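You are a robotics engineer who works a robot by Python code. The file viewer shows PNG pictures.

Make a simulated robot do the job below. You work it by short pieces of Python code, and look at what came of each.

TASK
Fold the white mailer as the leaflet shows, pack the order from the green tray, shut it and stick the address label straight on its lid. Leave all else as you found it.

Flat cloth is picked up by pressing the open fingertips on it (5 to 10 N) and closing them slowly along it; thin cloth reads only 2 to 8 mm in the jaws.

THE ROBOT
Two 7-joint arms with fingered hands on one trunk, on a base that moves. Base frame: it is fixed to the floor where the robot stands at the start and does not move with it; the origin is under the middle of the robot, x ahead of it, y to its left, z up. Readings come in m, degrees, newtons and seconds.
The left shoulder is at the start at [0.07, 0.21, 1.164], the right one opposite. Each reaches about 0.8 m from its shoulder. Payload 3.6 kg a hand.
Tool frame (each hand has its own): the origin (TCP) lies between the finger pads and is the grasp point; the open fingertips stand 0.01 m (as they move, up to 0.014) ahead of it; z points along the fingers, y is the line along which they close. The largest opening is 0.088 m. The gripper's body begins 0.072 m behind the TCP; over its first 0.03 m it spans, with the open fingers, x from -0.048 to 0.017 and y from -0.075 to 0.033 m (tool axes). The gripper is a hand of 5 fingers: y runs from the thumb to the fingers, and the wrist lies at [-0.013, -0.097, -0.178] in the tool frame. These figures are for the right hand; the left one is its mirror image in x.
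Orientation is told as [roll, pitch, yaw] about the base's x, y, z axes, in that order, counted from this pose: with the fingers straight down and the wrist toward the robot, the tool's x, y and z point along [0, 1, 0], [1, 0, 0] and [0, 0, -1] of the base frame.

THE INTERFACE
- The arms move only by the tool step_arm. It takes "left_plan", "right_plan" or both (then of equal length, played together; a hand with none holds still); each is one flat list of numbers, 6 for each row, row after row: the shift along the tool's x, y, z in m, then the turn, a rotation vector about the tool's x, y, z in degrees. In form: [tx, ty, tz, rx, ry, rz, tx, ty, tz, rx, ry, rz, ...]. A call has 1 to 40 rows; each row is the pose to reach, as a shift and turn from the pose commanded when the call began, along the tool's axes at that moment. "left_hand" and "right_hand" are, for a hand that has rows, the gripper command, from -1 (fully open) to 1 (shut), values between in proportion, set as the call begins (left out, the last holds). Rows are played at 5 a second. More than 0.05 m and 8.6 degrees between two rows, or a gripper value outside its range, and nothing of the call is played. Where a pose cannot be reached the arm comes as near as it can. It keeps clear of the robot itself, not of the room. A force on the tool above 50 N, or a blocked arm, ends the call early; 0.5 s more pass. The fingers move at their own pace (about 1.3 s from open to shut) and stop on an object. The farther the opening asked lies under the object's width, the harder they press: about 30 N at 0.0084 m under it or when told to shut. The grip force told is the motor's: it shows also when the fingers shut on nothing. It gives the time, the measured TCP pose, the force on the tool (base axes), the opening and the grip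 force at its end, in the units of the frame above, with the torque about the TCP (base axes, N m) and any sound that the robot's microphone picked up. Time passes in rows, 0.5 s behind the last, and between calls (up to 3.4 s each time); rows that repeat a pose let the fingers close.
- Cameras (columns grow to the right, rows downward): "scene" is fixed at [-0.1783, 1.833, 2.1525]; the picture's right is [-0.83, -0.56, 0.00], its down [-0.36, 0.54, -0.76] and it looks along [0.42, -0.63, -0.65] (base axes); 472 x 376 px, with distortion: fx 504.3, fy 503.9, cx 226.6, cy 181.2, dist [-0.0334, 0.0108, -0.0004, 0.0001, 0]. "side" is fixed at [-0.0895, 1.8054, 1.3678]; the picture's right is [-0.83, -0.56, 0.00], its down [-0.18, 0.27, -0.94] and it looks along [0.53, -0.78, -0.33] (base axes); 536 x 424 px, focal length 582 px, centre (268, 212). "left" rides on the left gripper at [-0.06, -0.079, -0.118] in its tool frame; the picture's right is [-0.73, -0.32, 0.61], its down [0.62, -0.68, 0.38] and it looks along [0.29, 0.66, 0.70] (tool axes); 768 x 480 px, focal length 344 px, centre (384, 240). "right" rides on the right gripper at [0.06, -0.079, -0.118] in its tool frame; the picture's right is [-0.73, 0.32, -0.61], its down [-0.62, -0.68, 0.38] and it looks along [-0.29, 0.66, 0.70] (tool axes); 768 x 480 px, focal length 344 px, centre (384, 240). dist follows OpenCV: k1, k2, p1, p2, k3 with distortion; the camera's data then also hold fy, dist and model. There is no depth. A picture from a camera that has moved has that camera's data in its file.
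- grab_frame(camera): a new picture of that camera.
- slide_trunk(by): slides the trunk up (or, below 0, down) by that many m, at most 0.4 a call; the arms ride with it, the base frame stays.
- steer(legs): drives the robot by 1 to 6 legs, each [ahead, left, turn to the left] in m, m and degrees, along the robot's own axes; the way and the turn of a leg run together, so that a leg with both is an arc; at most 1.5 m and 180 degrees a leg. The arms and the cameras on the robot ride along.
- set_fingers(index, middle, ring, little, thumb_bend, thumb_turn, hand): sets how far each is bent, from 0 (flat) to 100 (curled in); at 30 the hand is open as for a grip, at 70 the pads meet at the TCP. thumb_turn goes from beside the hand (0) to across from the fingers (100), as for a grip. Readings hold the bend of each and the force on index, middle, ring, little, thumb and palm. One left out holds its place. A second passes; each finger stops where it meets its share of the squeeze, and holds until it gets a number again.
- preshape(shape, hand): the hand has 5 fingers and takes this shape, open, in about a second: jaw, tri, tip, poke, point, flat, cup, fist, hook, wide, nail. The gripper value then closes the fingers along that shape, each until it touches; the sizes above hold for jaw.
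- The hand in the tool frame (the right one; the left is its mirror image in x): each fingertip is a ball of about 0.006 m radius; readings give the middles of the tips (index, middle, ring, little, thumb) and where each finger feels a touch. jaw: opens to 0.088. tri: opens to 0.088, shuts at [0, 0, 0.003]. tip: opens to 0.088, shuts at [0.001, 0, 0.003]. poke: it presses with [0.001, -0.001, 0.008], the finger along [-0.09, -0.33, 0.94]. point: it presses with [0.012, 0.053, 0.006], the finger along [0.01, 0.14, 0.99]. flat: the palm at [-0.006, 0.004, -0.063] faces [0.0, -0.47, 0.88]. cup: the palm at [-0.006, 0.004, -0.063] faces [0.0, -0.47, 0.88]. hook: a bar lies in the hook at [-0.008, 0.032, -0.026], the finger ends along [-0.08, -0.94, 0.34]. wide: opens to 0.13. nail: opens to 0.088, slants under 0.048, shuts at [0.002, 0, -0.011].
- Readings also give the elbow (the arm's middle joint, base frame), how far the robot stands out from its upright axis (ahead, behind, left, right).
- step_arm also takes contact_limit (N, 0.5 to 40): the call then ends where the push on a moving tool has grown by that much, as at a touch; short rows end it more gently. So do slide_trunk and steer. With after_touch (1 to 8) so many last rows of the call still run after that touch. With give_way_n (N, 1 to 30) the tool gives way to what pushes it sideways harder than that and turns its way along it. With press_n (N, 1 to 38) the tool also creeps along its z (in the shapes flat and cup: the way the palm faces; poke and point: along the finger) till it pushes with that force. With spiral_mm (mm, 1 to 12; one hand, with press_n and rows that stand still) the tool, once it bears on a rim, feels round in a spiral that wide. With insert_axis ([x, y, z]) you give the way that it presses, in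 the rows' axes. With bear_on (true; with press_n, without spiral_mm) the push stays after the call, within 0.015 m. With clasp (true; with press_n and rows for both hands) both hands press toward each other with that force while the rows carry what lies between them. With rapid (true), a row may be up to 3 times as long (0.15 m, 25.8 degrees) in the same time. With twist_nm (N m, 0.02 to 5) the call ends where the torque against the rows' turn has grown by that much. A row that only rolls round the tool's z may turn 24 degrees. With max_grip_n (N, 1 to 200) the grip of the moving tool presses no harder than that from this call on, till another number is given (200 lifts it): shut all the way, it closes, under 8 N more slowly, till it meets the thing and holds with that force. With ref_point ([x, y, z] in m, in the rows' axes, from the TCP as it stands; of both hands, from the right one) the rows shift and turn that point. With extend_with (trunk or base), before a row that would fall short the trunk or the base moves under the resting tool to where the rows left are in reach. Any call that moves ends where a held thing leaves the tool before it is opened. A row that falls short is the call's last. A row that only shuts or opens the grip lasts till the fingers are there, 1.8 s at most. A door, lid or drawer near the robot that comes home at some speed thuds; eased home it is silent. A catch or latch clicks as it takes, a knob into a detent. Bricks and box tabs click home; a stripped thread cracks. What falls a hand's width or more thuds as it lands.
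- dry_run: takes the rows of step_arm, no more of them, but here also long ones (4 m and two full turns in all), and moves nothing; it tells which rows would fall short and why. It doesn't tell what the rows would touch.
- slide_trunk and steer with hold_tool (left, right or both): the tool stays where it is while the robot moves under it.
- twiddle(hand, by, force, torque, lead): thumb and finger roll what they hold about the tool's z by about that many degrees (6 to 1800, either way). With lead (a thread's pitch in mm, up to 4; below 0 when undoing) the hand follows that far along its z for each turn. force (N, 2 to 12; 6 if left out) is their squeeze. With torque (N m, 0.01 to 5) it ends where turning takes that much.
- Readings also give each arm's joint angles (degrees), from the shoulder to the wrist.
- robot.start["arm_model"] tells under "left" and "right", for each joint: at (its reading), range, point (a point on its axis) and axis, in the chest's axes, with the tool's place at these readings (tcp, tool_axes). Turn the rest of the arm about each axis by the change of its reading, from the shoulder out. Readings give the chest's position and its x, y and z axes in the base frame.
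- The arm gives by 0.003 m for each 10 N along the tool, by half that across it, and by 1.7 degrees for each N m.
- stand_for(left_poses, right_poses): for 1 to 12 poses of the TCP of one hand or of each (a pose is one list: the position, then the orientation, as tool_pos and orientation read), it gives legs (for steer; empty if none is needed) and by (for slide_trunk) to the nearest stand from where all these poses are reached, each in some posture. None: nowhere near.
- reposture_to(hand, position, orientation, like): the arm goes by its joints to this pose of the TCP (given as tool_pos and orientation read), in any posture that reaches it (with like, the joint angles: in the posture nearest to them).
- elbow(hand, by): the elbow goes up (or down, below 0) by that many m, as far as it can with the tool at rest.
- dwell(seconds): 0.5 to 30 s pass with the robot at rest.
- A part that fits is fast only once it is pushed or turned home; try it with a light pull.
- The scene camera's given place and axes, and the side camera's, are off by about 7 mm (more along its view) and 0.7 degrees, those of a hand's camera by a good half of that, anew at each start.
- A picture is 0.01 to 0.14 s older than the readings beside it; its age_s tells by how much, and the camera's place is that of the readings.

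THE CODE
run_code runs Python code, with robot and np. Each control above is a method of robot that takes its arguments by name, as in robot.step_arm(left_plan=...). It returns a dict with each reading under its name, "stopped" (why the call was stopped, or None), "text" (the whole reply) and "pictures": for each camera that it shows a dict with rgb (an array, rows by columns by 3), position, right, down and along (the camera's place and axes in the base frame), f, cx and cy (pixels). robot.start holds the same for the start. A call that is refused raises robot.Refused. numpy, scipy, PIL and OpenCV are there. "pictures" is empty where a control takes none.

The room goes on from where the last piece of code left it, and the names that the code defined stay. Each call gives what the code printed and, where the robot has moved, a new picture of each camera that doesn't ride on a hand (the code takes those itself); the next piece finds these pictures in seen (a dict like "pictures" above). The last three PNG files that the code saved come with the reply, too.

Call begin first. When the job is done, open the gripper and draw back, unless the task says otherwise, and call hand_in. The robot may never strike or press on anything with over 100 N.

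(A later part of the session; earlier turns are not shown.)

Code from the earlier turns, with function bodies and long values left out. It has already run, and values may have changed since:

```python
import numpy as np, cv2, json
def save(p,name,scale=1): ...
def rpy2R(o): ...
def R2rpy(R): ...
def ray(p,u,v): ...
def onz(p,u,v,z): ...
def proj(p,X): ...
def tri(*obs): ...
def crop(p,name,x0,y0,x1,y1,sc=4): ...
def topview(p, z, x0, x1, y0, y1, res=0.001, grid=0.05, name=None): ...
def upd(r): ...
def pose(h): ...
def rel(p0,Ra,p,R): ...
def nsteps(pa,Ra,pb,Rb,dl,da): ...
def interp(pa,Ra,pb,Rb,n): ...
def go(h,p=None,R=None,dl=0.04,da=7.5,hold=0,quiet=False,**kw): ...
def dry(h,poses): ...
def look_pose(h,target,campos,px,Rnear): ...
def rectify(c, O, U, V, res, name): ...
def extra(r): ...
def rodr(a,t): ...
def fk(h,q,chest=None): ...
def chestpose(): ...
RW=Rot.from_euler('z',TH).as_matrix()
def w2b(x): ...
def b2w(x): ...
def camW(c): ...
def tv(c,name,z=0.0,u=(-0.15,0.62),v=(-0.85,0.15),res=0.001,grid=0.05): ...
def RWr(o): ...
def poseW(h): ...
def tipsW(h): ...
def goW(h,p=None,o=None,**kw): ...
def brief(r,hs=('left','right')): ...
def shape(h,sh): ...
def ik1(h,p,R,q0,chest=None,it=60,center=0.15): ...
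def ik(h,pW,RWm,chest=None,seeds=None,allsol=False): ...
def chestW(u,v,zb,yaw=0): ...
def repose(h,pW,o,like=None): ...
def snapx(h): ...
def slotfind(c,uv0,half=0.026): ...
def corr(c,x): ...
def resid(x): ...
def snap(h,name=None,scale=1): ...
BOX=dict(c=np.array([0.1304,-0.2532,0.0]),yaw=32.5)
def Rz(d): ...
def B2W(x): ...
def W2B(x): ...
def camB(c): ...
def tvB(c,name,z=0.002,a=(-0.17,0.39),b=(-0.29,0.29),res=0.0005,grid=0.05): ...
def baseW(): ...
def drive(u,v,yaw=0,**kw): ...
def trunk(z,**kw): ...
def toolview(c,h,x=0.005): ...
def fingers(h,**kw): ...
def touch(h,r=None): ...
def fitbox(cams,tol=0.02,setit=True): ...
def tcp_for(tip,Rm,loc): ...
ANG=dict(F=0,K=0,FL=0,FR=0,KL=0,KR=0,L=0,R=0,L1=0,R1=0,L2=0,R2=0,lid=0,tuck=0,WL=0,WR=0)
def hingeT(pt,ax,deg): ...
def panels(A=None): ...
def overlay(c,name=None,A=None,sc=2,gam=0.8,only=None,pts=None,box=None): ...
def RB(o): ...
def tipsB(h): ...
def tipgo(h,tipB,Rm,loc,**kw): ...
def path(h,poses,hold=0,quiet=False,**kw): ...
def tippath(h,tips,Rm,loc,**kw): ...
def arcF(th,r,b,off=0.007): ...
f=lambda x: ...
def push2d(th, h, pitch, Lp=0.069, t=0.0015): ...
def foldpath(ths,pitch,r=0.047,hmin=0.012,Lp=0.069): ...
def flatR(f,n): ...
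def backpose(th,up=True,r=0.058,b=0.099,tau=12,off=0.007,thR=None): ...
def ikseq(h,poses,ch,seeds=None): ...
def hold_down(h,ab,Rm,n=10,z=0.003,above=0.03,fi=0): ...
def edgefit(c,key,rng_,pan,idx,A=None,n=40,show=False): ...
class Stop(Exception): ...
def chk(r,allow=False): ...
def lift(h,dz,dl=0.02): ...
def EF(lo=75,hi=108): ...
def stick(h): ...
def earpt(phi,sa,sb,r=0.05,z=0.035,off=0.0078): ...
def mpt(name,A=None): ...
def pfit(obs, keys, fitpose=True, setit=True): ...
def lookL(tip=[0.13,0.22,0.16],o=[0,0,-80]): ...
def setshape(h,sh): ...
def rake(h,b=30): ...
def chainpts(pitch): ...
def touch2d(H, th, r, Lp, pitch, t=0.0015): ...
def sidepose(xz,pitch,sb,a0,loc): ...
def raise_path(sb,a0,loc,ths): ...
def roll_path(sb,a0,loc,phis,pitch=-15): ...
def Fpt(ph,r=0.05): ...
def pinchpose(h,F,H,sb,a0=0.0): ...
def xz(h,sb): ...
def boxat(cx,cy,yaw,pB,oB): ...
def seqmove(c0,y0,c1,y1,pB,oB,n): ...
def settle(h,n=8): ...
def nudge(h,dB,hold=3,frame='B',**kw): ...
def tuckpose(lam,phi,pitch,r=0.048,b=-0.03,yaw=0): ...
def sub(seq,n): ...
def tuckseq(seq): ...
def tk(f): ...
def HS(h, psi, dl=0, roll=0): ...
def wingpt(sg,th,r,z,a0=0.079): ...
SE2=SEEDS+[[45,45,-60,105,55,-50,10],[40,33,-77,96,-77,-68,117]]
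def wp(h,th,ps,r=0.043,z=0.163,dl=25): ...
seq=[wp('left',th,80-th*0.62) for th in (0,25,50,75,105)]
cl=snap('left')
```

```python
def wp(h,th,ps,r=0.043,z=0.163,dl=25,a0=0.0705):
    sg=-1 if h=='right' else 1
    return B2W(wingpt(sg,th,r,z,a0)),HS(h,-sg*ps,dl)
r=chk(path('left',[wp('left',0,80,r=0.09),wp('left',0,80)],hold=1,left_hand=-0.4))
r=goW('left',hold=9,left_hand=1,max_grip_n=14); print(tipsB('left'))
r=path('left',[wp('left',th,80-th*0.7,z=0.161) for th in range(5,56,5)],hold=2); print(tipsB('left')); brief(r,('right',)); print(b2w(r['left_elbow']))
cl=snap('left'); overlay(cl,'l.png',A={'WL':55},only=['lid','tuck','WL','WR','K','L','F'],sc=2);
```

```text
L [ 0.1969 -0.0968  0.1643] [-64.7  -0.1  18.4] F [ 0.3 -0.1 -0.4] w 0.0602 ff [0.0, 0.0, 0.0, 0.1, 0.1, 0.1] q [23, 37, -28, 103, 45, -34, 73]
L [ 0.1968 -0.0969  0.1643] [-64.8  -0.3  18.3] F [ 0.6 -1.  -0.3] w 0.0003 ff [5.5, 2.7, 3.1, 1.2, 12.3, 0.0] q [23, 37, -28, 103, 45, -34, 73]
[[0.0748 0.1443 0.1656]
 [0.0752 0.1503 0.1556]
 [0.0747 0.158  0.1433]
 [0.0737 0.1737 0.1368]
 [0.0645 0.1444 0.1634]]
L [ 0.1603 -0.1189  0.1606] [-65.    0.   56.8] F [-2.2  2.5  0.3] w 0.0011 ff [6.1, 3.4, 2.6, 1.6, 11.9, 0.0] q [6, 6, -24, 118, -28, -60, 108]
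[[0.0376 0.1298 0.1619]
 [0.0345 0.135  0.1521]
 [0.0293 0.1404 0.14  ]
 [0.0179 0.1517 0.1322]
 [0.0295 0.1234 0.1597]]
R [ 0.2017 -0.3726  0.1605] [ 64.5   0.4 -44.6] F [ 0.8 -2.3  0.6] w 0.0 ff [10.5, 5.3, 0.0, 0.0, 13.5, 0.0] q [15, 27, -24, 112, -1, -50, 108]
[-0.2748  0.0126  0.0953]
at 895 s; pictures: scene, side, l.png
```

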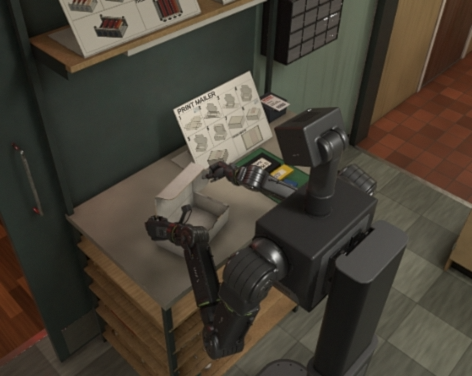

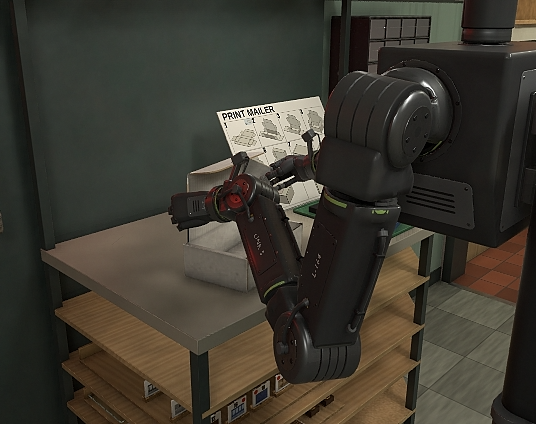

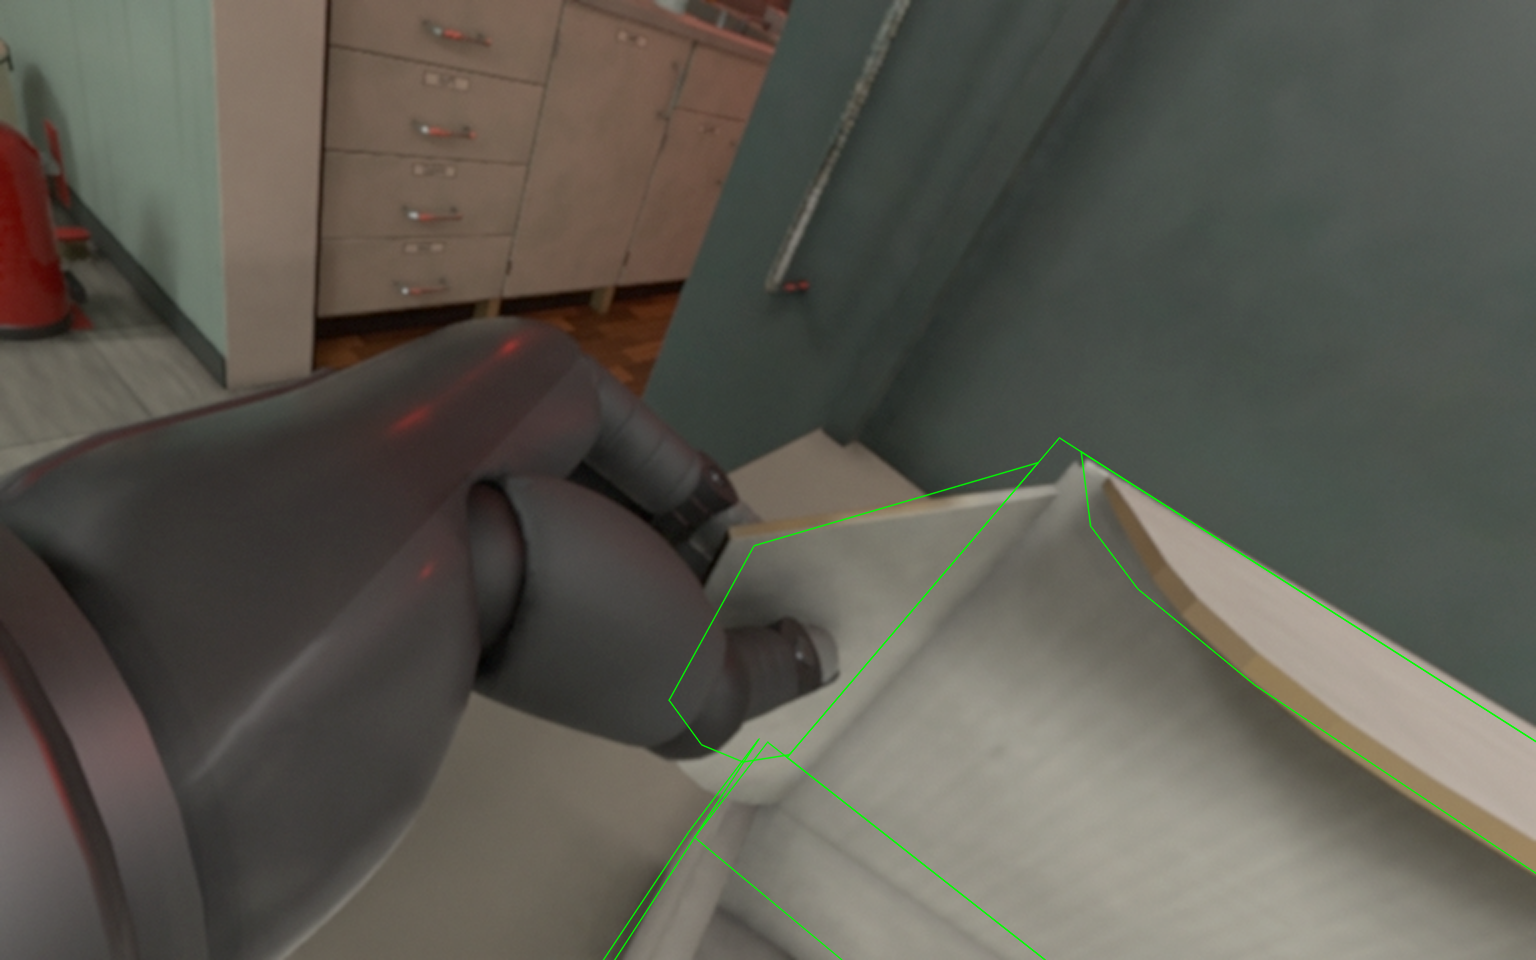

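```python
pfit([(cl,('lid',2),(1083,462),2),(cl,('WL',4),(730,533),2),(cl,('WL',5),(1057,490),2),(cl,('lid',3),(778,798),2),(cl,[0.074,0.1075,0.003],(716,905),2)],['lid','WL'])
print(panels()['WL'][1]); print(tipsB('left'),tipsB('right')); print(R2rpy(poseW('left')[1]))
p,R=poseW('left'); 
def arc_about(p,R,c,degs): return [(c+Rz(d)@(p-c),Rz(d)@R) for d in degs]
X=panels()['WL'][1]; cB=X[0]+(X[5]-X[0])*(0.16-X[0][2])/(X[5][2]-X[0][2]); print(cB)
seq=arc_about(p,R,B2W(cB),range(5,46,5))
print(dry('left',[(w2b(p),RW@R) for p,R in seq])['text'][:900])
```

```text
pose [ 0.0985 -0.2373] -10.7 {'lid': 4.1, 'WL': 62.1} px [ 3.7  2.1  2.3  5.2 11.4]
[[0.0769 0.105  0.073 ]
 [0.059  0.1143 0.0782]
 [0.0385 0.1246 0.1003]
 [0.0204 0.1335 0.1316]
 [0.018  0.1335 0.1865]
 [0.0711 0.105  0.2078]]
[[0.0431 0.1273 0.1619]
 [0.0384 0.1312 0.1521]
 [0.0318 0.1346 0.14  ]
 [0.0173 0.1417 0.1322]
 [0.0374 0.1187 0.1597]] [[ 0.1322 -0.1098  0.1648]
 [ 0.1278 -0.1169  0.1508]
 [ 0.1232 -0.125   0.1404]
 [ 0.1134 -0.1347  0.1323]
 [ 0.1217 -0.1077  0.1598]]
[-65.    0.   56.8]
[0.0731 0.105  0.16  ]
left hand would fall short: row 7, 8, 9 (row 7: the arm would meet the robot's body; short by 0.006 m and 7.0 degrees; the last pose is in reach with the trunk moved by -0.25 m; with extend_with the robot looks for a place from which the rows are in reach)
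left fingertips at the last pose, as now bent (base frame): [[0.619, 0.989, 1.011], [0.613, 0.991, 1.001], [0.605, 0.991, 0.989], [0.591, 0.991, 0.981], [0.617, 0.979, 1.009]]
at 895 s; pictures: scene, side
```

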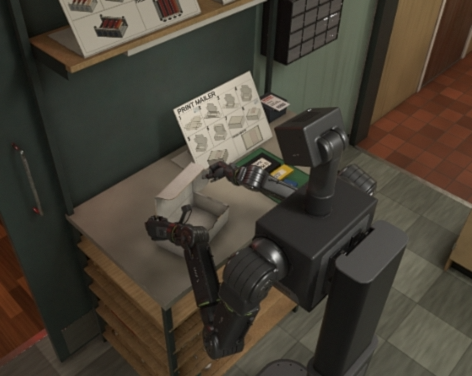

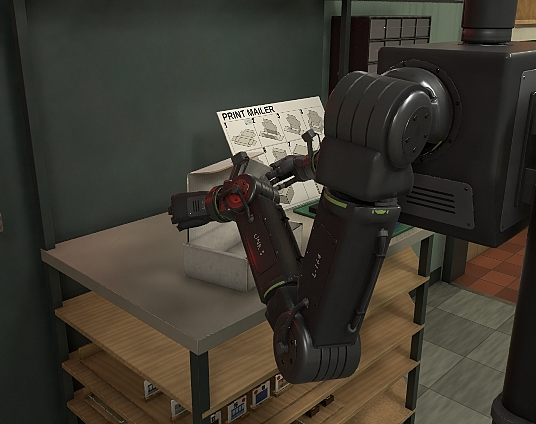

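```python
BOX.update(c=np.array([0.137,-0.258,0]),yaw=10); ANG.update(lid=2,WL=45,WR=55)
cs=snap('side'); cr=snap('right')
overlay(cs,'s.png',sc=5,box=(150,140,330,310)); overlay(cr,'o.png',only=['lid','tuck','WL','WR','K','R','F'],sc=2); overlay(cl,'l.png',only=['lid','tuck','WL','WR','K','L','F'],sc=2);
```

```text
at 895 s; pictures: s.png, o.png, l.png
```

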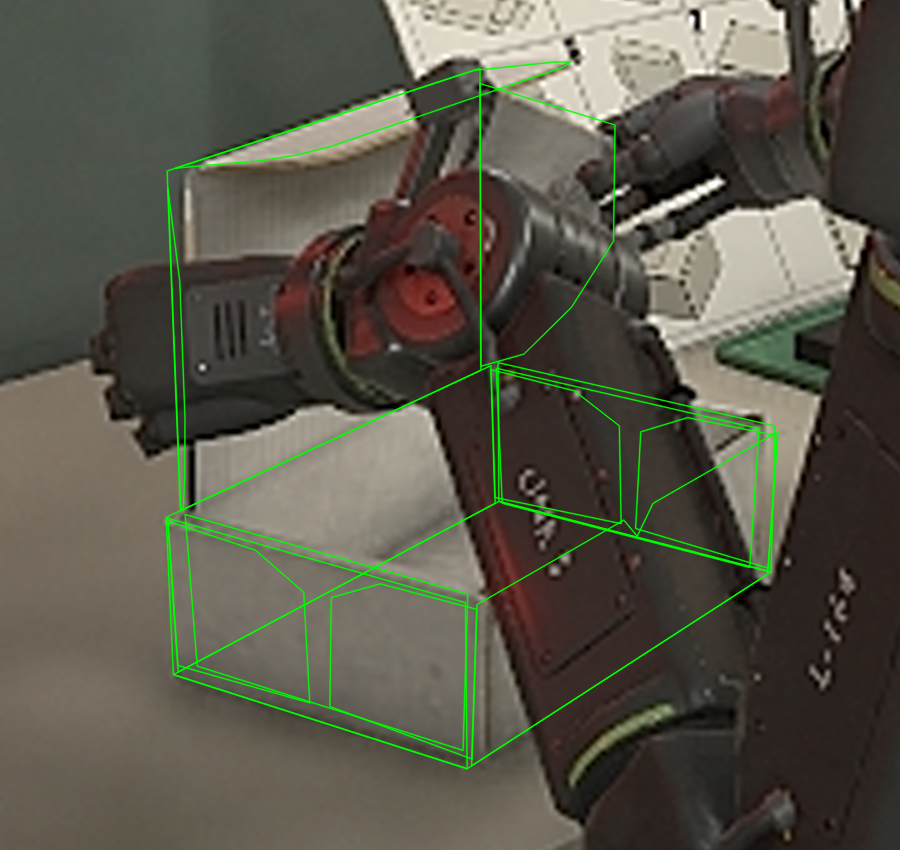

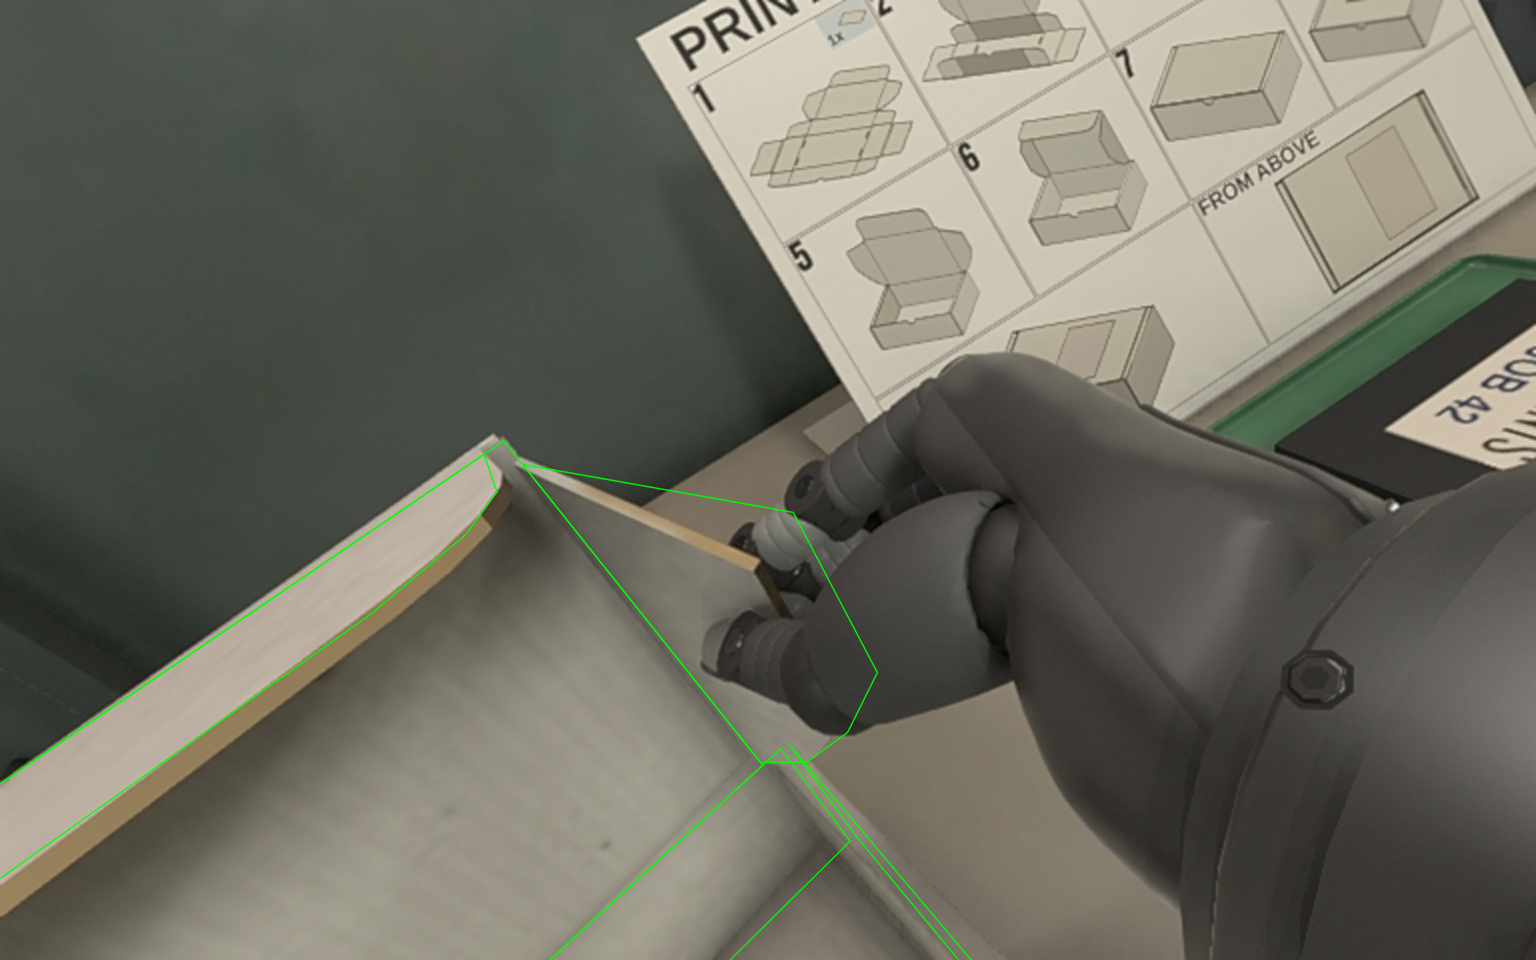

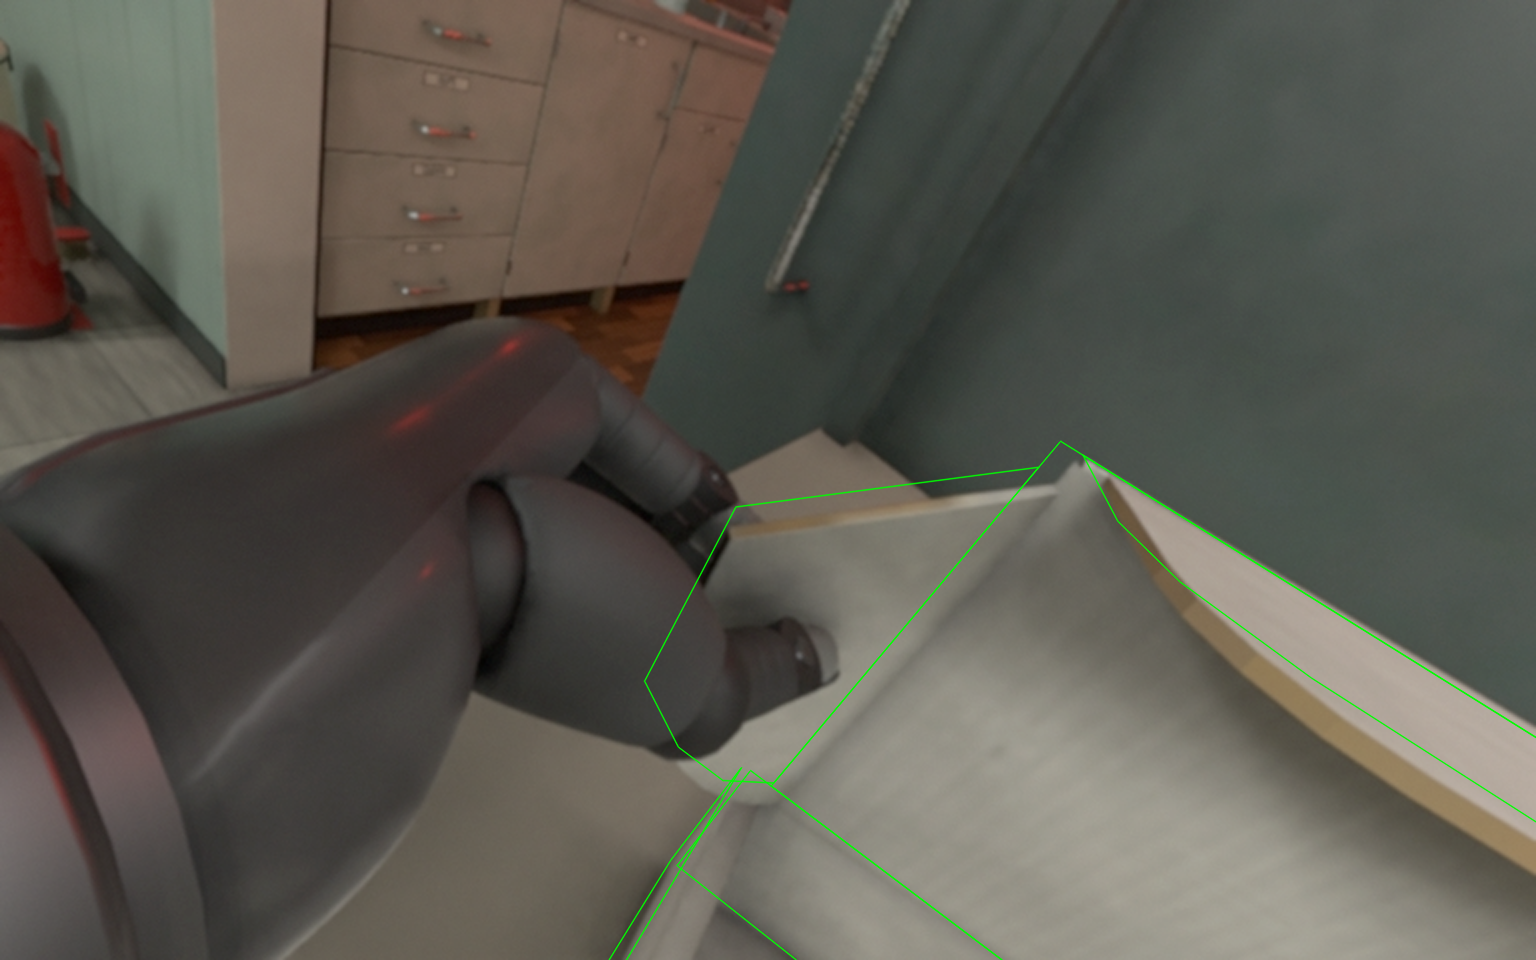

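```python
def path2(PL,PR,hold=0,**kw):
    assert len(PL)==len(PR)
    out={}
    for h,P in(('left',PL),('right',PR)):
        p0,Ra=pose(h); rows=[rel(p0,Ra,w2b(p),RW@R) for p,R in P]; rows+=[rows[-1]]*hold
        out[h+'_plan']=[float(x) for x in np.ravel(rows)]
    r=upd(robot.step_arm(**out,**kw)); brief(r); return r
BOX.update(c=np.array([0.135,-0.262,0]),yaw=10.5)
c=B2W([0.077,0.105,0.16]); n=10
PL=arc_about(*poseW('left'),c,np.linspace(0,30,n+1)[1:]); PR=arc_about(*poseW('right'),c,np.linspace(0,-13,n+1)[1:])
print(dry('right',[(w2b(p),RW@R) for p,R in PR])['text'][:200])
r=path2(PL,PR,hold=2)
BOX.update(c=c*[1,1,0]+Rz(-13)@(BOX['c']-c*[1,1,0]),yaw=-2.5); print(BOX)
ANG.update(WL=88)
cs=snap('side'); cr=snap('right'); cl=snap('left')
overlay(cr,'o.png',only=['lid','tuck','WL','WR','K','R','F'],sc=2); overlay(cl,'l.png',only=['lid','tuck','WL','WR','K','L','F'],sc=2);
```

```text
every row is in reach
right fingertips at the last pose, as now bent (base frame): [[0.584, 0.771, 1.014], [0.577, 0.768, 1.0], [0.568, 0.764, 0.989], [0.555, 0.761, 0.981], [0.575, 0.78, 1.009]]
L [ 0.1512 -0.1389  0.1595] [-64.6   0.1  84.2] F [-0.1  1.5  0.1] w 0.0004 ff [6.2, 4.1, 1.8, 0.8, 10.7, 0.0] q [11, -8, -33, 106, -62, -82, 130]
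R [ 0.1482 -0.3708  0.16  ] [ 64.6   0.5 -57.8] F [-0.  -1.7  1.9] w 0.0 ff [9.6, 6.1, 1.1, 0.0, 13.6, 0.1] q [5, 18, -23, 123, -23, -63, 114]
{'c': array([ 0.1101, -0.2463,  0.    ]), 'yaw': -2.5}
at 898 s; pictures: scene, side, o.png, l.png
```

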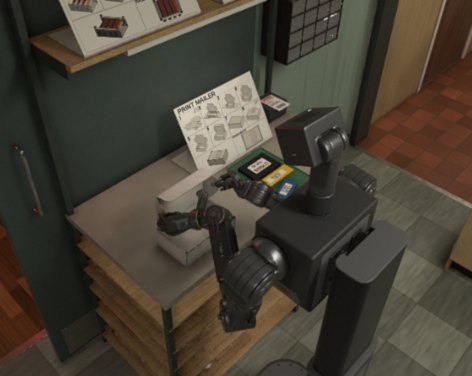

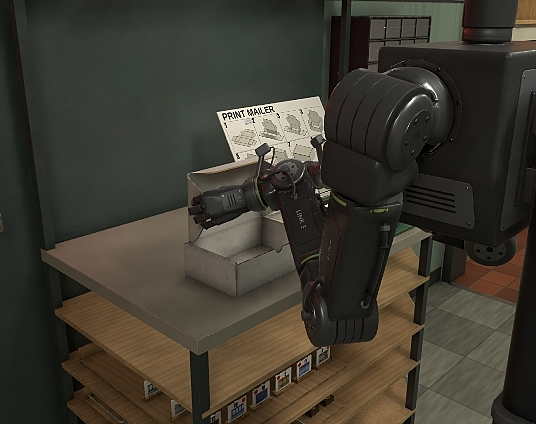

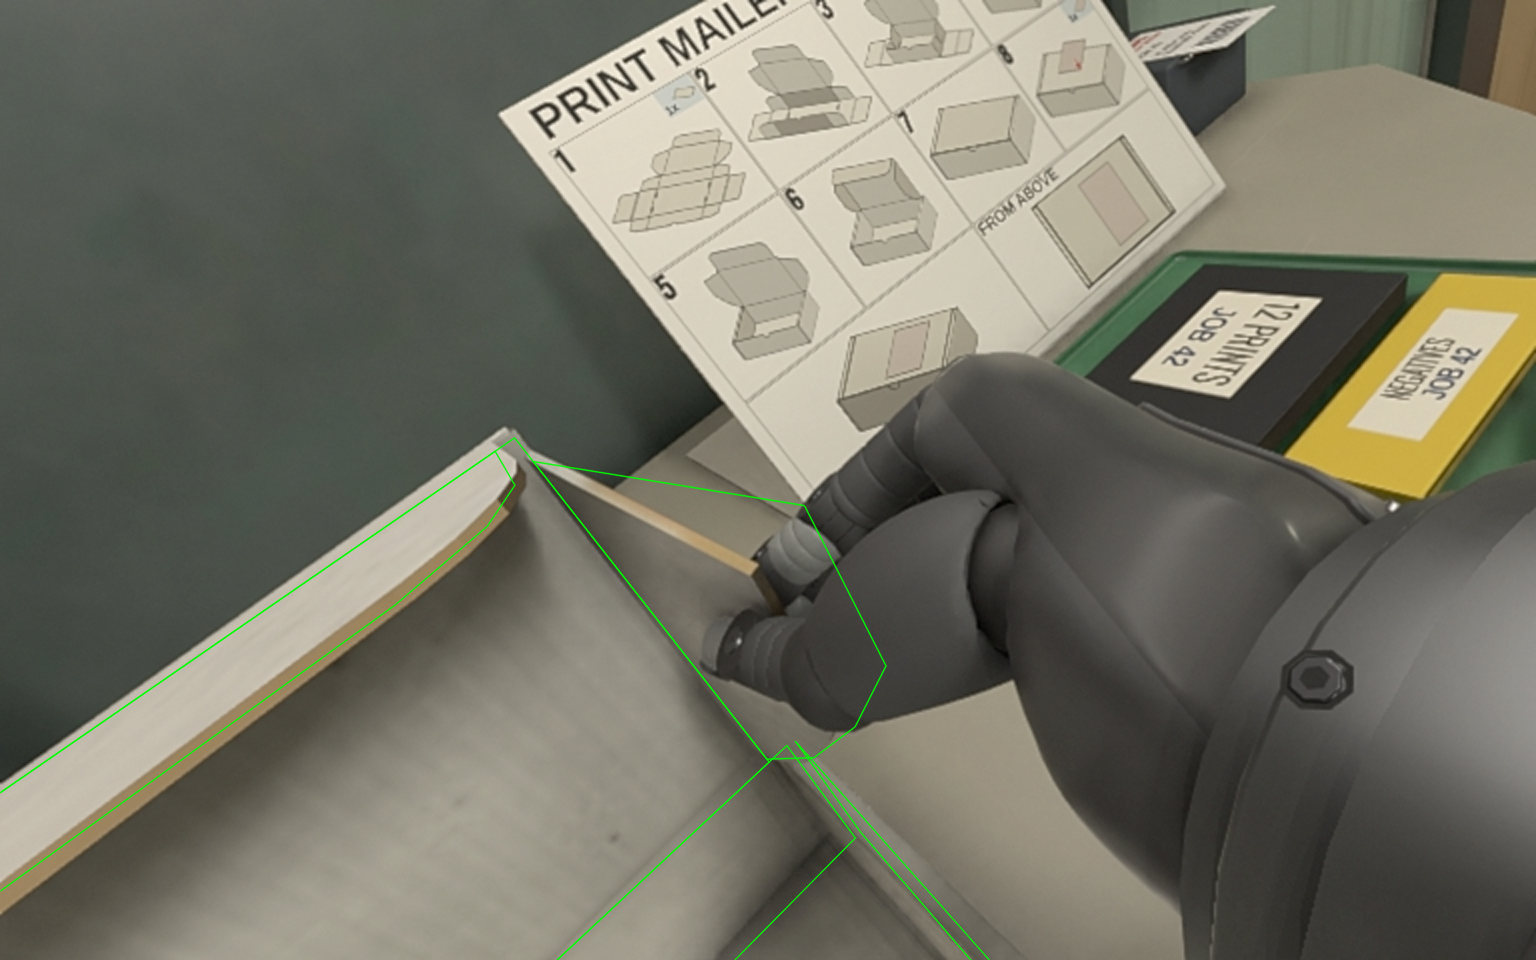

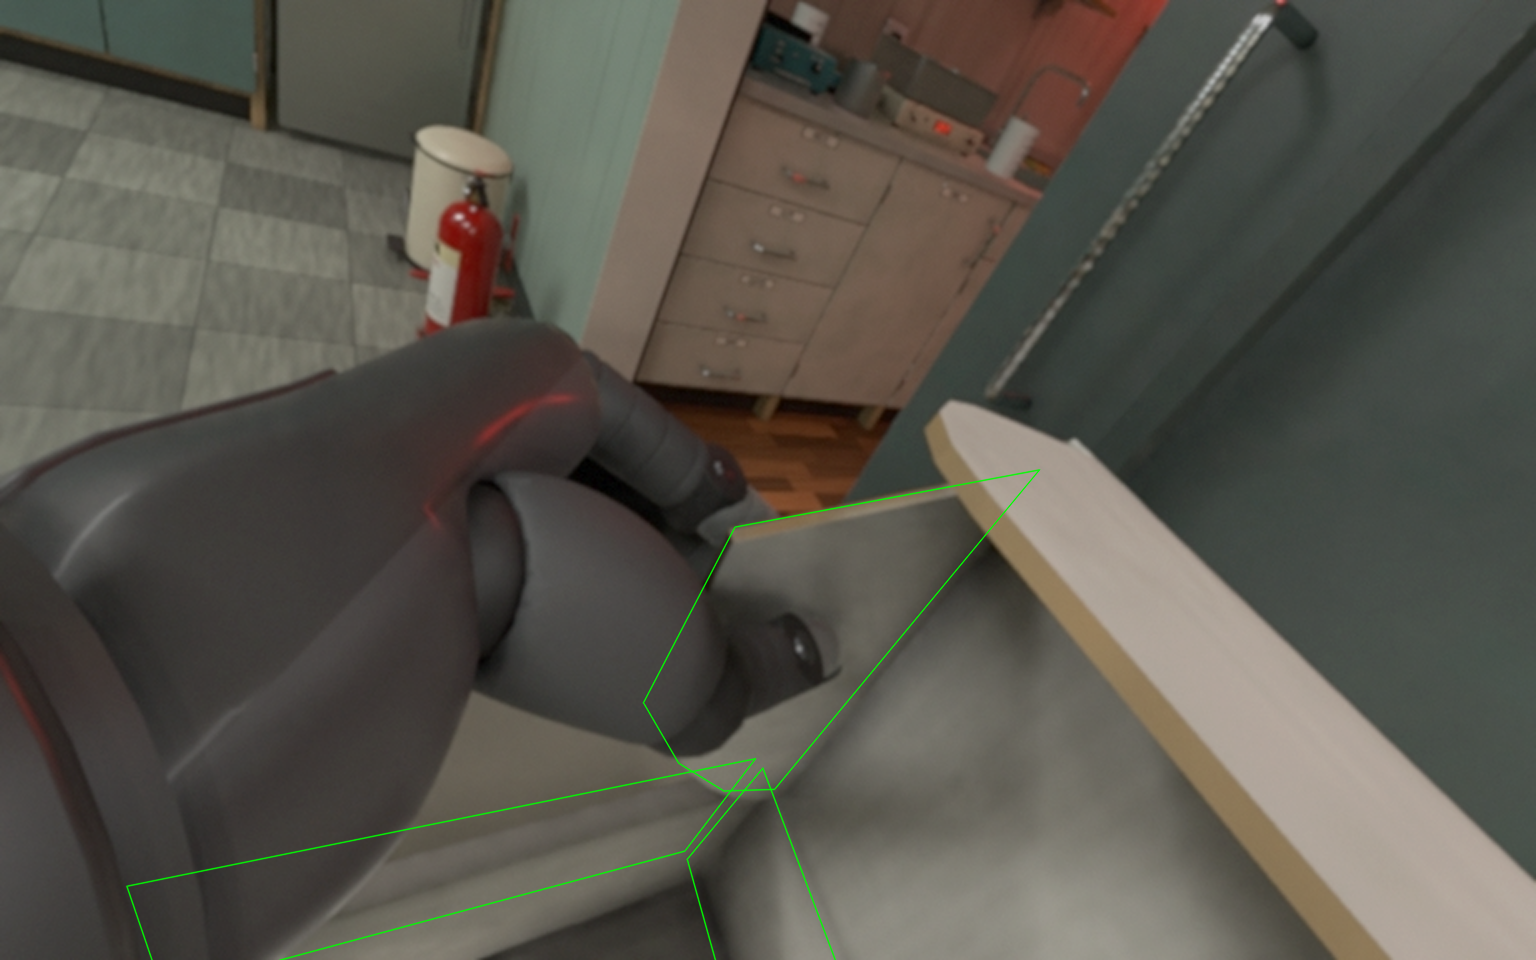

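```python
c=B2W([0.077,0.105,0.16]); n=12
d=np.array([0.04,0.012,0])
PL=[(p+d*(i+1)/n,R) for i,(p,R) in enumerate(arc_about(*poseW('left'),c,np.linspace(0,-36,n+1)[1:]))]
X=B2W([0.077,-0.105,0.16])
PR=[(p+d*(i+1)/n,R) for i,(p,R) in enumerate(arc_about(*poseW('right'),X,np.linspace(0,10,n+1)[1:]))]
r=path2(PL,PR,hold=2)
r=path2([poseW('left')],[poseW('right')],hold=5,left_hand=-0.3,right_hand=-0.3)
def back(h,d):
    p,R=poseW(h); z=R[:,2].copy(); z[2]=0; z/=np.linalg.norm(z); return [(p-z*d*f,R) for f in (0.25,0.5,0.75,1)]
r=path2(back('left',0.055),back('right',0.055),hold=1)
BOX.update(c=BOX['c']+d,yaw=0); ANG.update(WL=45,WR=58)
cr=snap('right'); cl=snap('left')
overlay(cr,'o.png',only=['lid','tuck','WL','WR','K','R','F'],sc=2); overlay(cl,'l.png',only=['lid','tuck','WL','WR','K','L','F'],sc=2);
```

```text
L [ 0.2011 -0.1047  0.1586] [-64.9  -0.2  48.2] F [-1.5  0.5  3.6] w 0.0006 ff [5.4, 4.0, 1.4, 0.0, 11.4, 0.1] q [15, 19, -26, 111, -12, -54, 110]
R [ 0.1928 -0.3632  0.1589] [ 64.3   0.7 -47.4] F [ 0.3 -2.7  1.6] w 0.0 ff [15.0, 3.5, 0.1, 0.0, 15.7, 0.0] q [14, 24, -24, 114, -6, -54, 110]
L [ 0.2014 -0.1038  0.1602] [-64.8  -0.1  48.3] F [-0.3  0.6  0.1] w 0.0569 ff [0.0, 0.0, 0.0, 0.0, 0.0, 0.0] q [15, 19, -26, 111, -11, -54, 109]
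R [ 0.1924 -0.3614  0.1593] [ 64.5   0.5 -47.3] F [-1.   0.3 -0.7] w 0.0578 ff [0.1, 0.0, 0.0, 0.0, 0.0, 0.0] q [14, 24, -24, 114, -7, -54, 110]
L [ 0.1603 -0.0665  0.1577] [-64.8  -0.1  48.3] F [0.2 0.5 0.2] w 0.0569 ff [0.1, 0.0, 0.1, 0.0, 0.0, 0.0] q [7, 25, -21, 120, -8, -53, 110]
R [ 0.1529 -0.3997  0.1598] [ 64.5   0.6 -47.3] F [ 0.4 -0.4  0.7] w 0.0578 ff [0.0, 0.0, 0.1, 0.0, 0.0, 0.1] q [5, 30, -19, 122, -3, -52, 110]
at 907 s; pictures: scene, side, o.png, l.png
```

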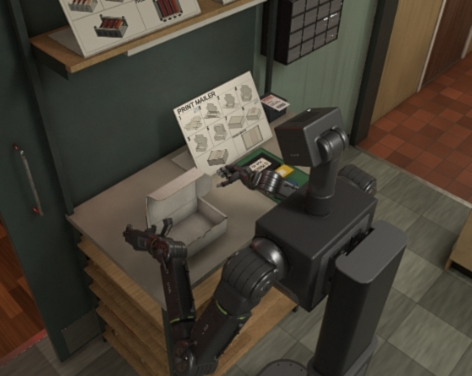

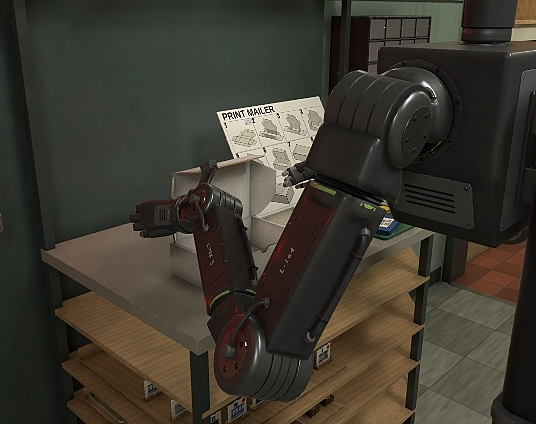

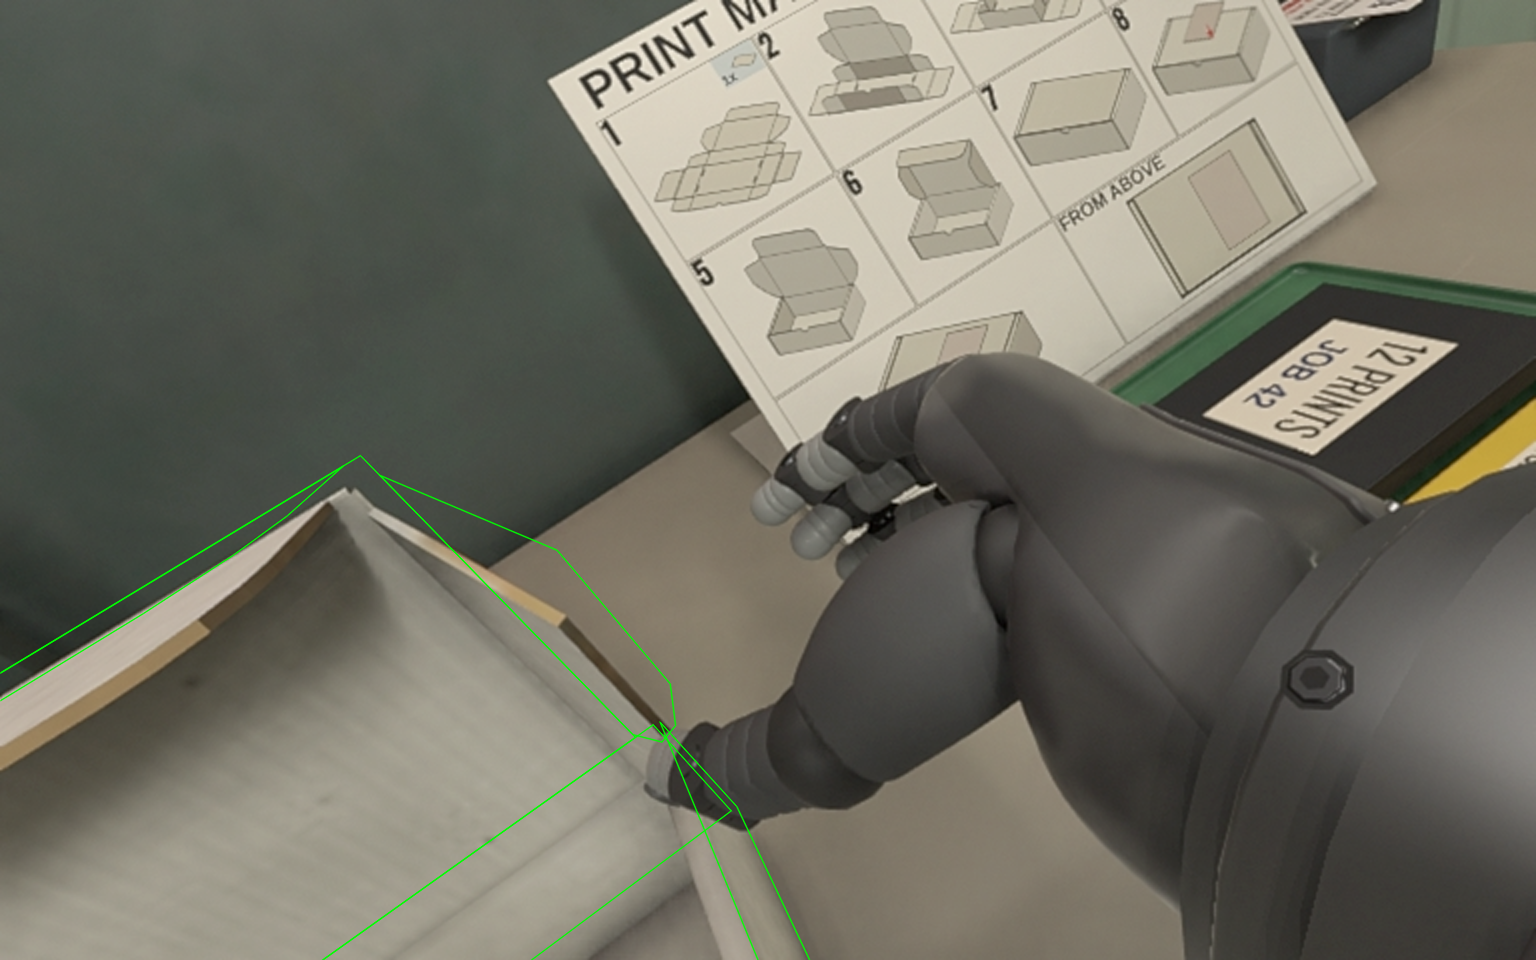

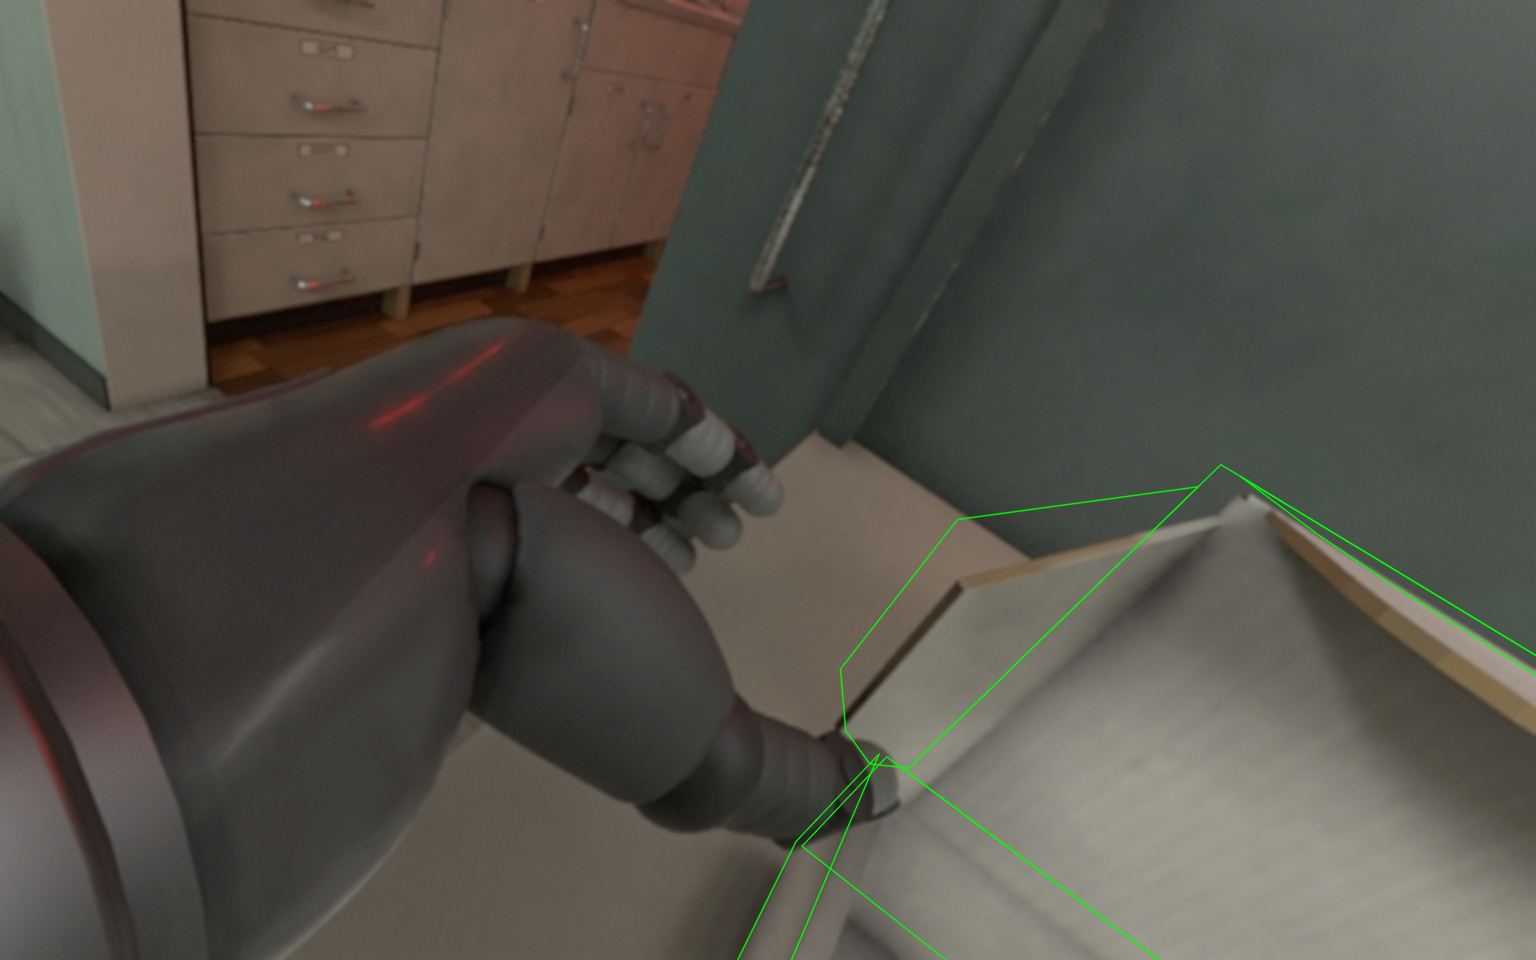

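```python
BOX.update(c=np.array([0.136,-0.234,0]),yaw=0)
def go2(L,R,n=None,**kw):
    if n is None: n=max(nsteps(*poseW('left'),*L,0.03,7),nsteps(*poseW('right'),*R,0.03,7))
    return path2(interp(*poseW('left'),*L,n),interp(*poseW('right'),*R,n),**kw)
r=go2((B2W([0.02,0.22,0.16]),HS('left',-55,25)),(B2W([0.02,-0.22,0.16]),HS('right',55,25)))
r=go2((B2W([0.06,0.215,0.16]),HS('left',-85,25)),(B2W([0.06,-0.215,0.16]),HS('right',85,25)),hold=2,left_hand=-1,right_hand=-1)
cr=snap('right'); cl=snap('left')
overlay(cr,'o.png',only=['lid','tuck','WL','WR','K','R','F'],sc=2); overlay(cl,'l.png',only=['lid','tuck','WL','WR','K','L','F'],sc=2);
```

```text
L [ 0.1567 -0.0138  0.1603] [-65.2   0.3  35.1] F [-0.4 -0.3  0.1] w 0.0567 ff [0.0, 0.0, 0.0, 0.0, 0.0, 0.0] q [7, 47, -19, 116, 19, -35, 104]
R [ 0.1557 -0.4575  0.159 ] [ 65.2  -0.1 -35.2] F [-0.7 -0.4  0.6] w 0.058 ff [0.0, 0.0, 0.1, 0.0, 0.0, 0.0] q [4, 51, -18, 115, 20, -30, 106]
L [ 0.1978 -0.0195  0.1604] [-64.8   0.    4.9] F [-0.6 -0.6  0.1] w 0.083 ff [0.0, 0.1, 0.0, 0.0, 0.0, 0.0] q [35, 52, -41, 87, 111, -30, 18]
R [ 0.1967 -0.4456  0.1604] [64.8  0.3 -4.9] F [-1.1 -0.5 -0.5] w 0.0858 ff [0.0, 0.1, 0.0, 0.0, 0.0, 0.0] q [28, 49, -28, 85, 105, -38, 18]
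at 910 s; pictures: scene, side, o.png, l.png
```

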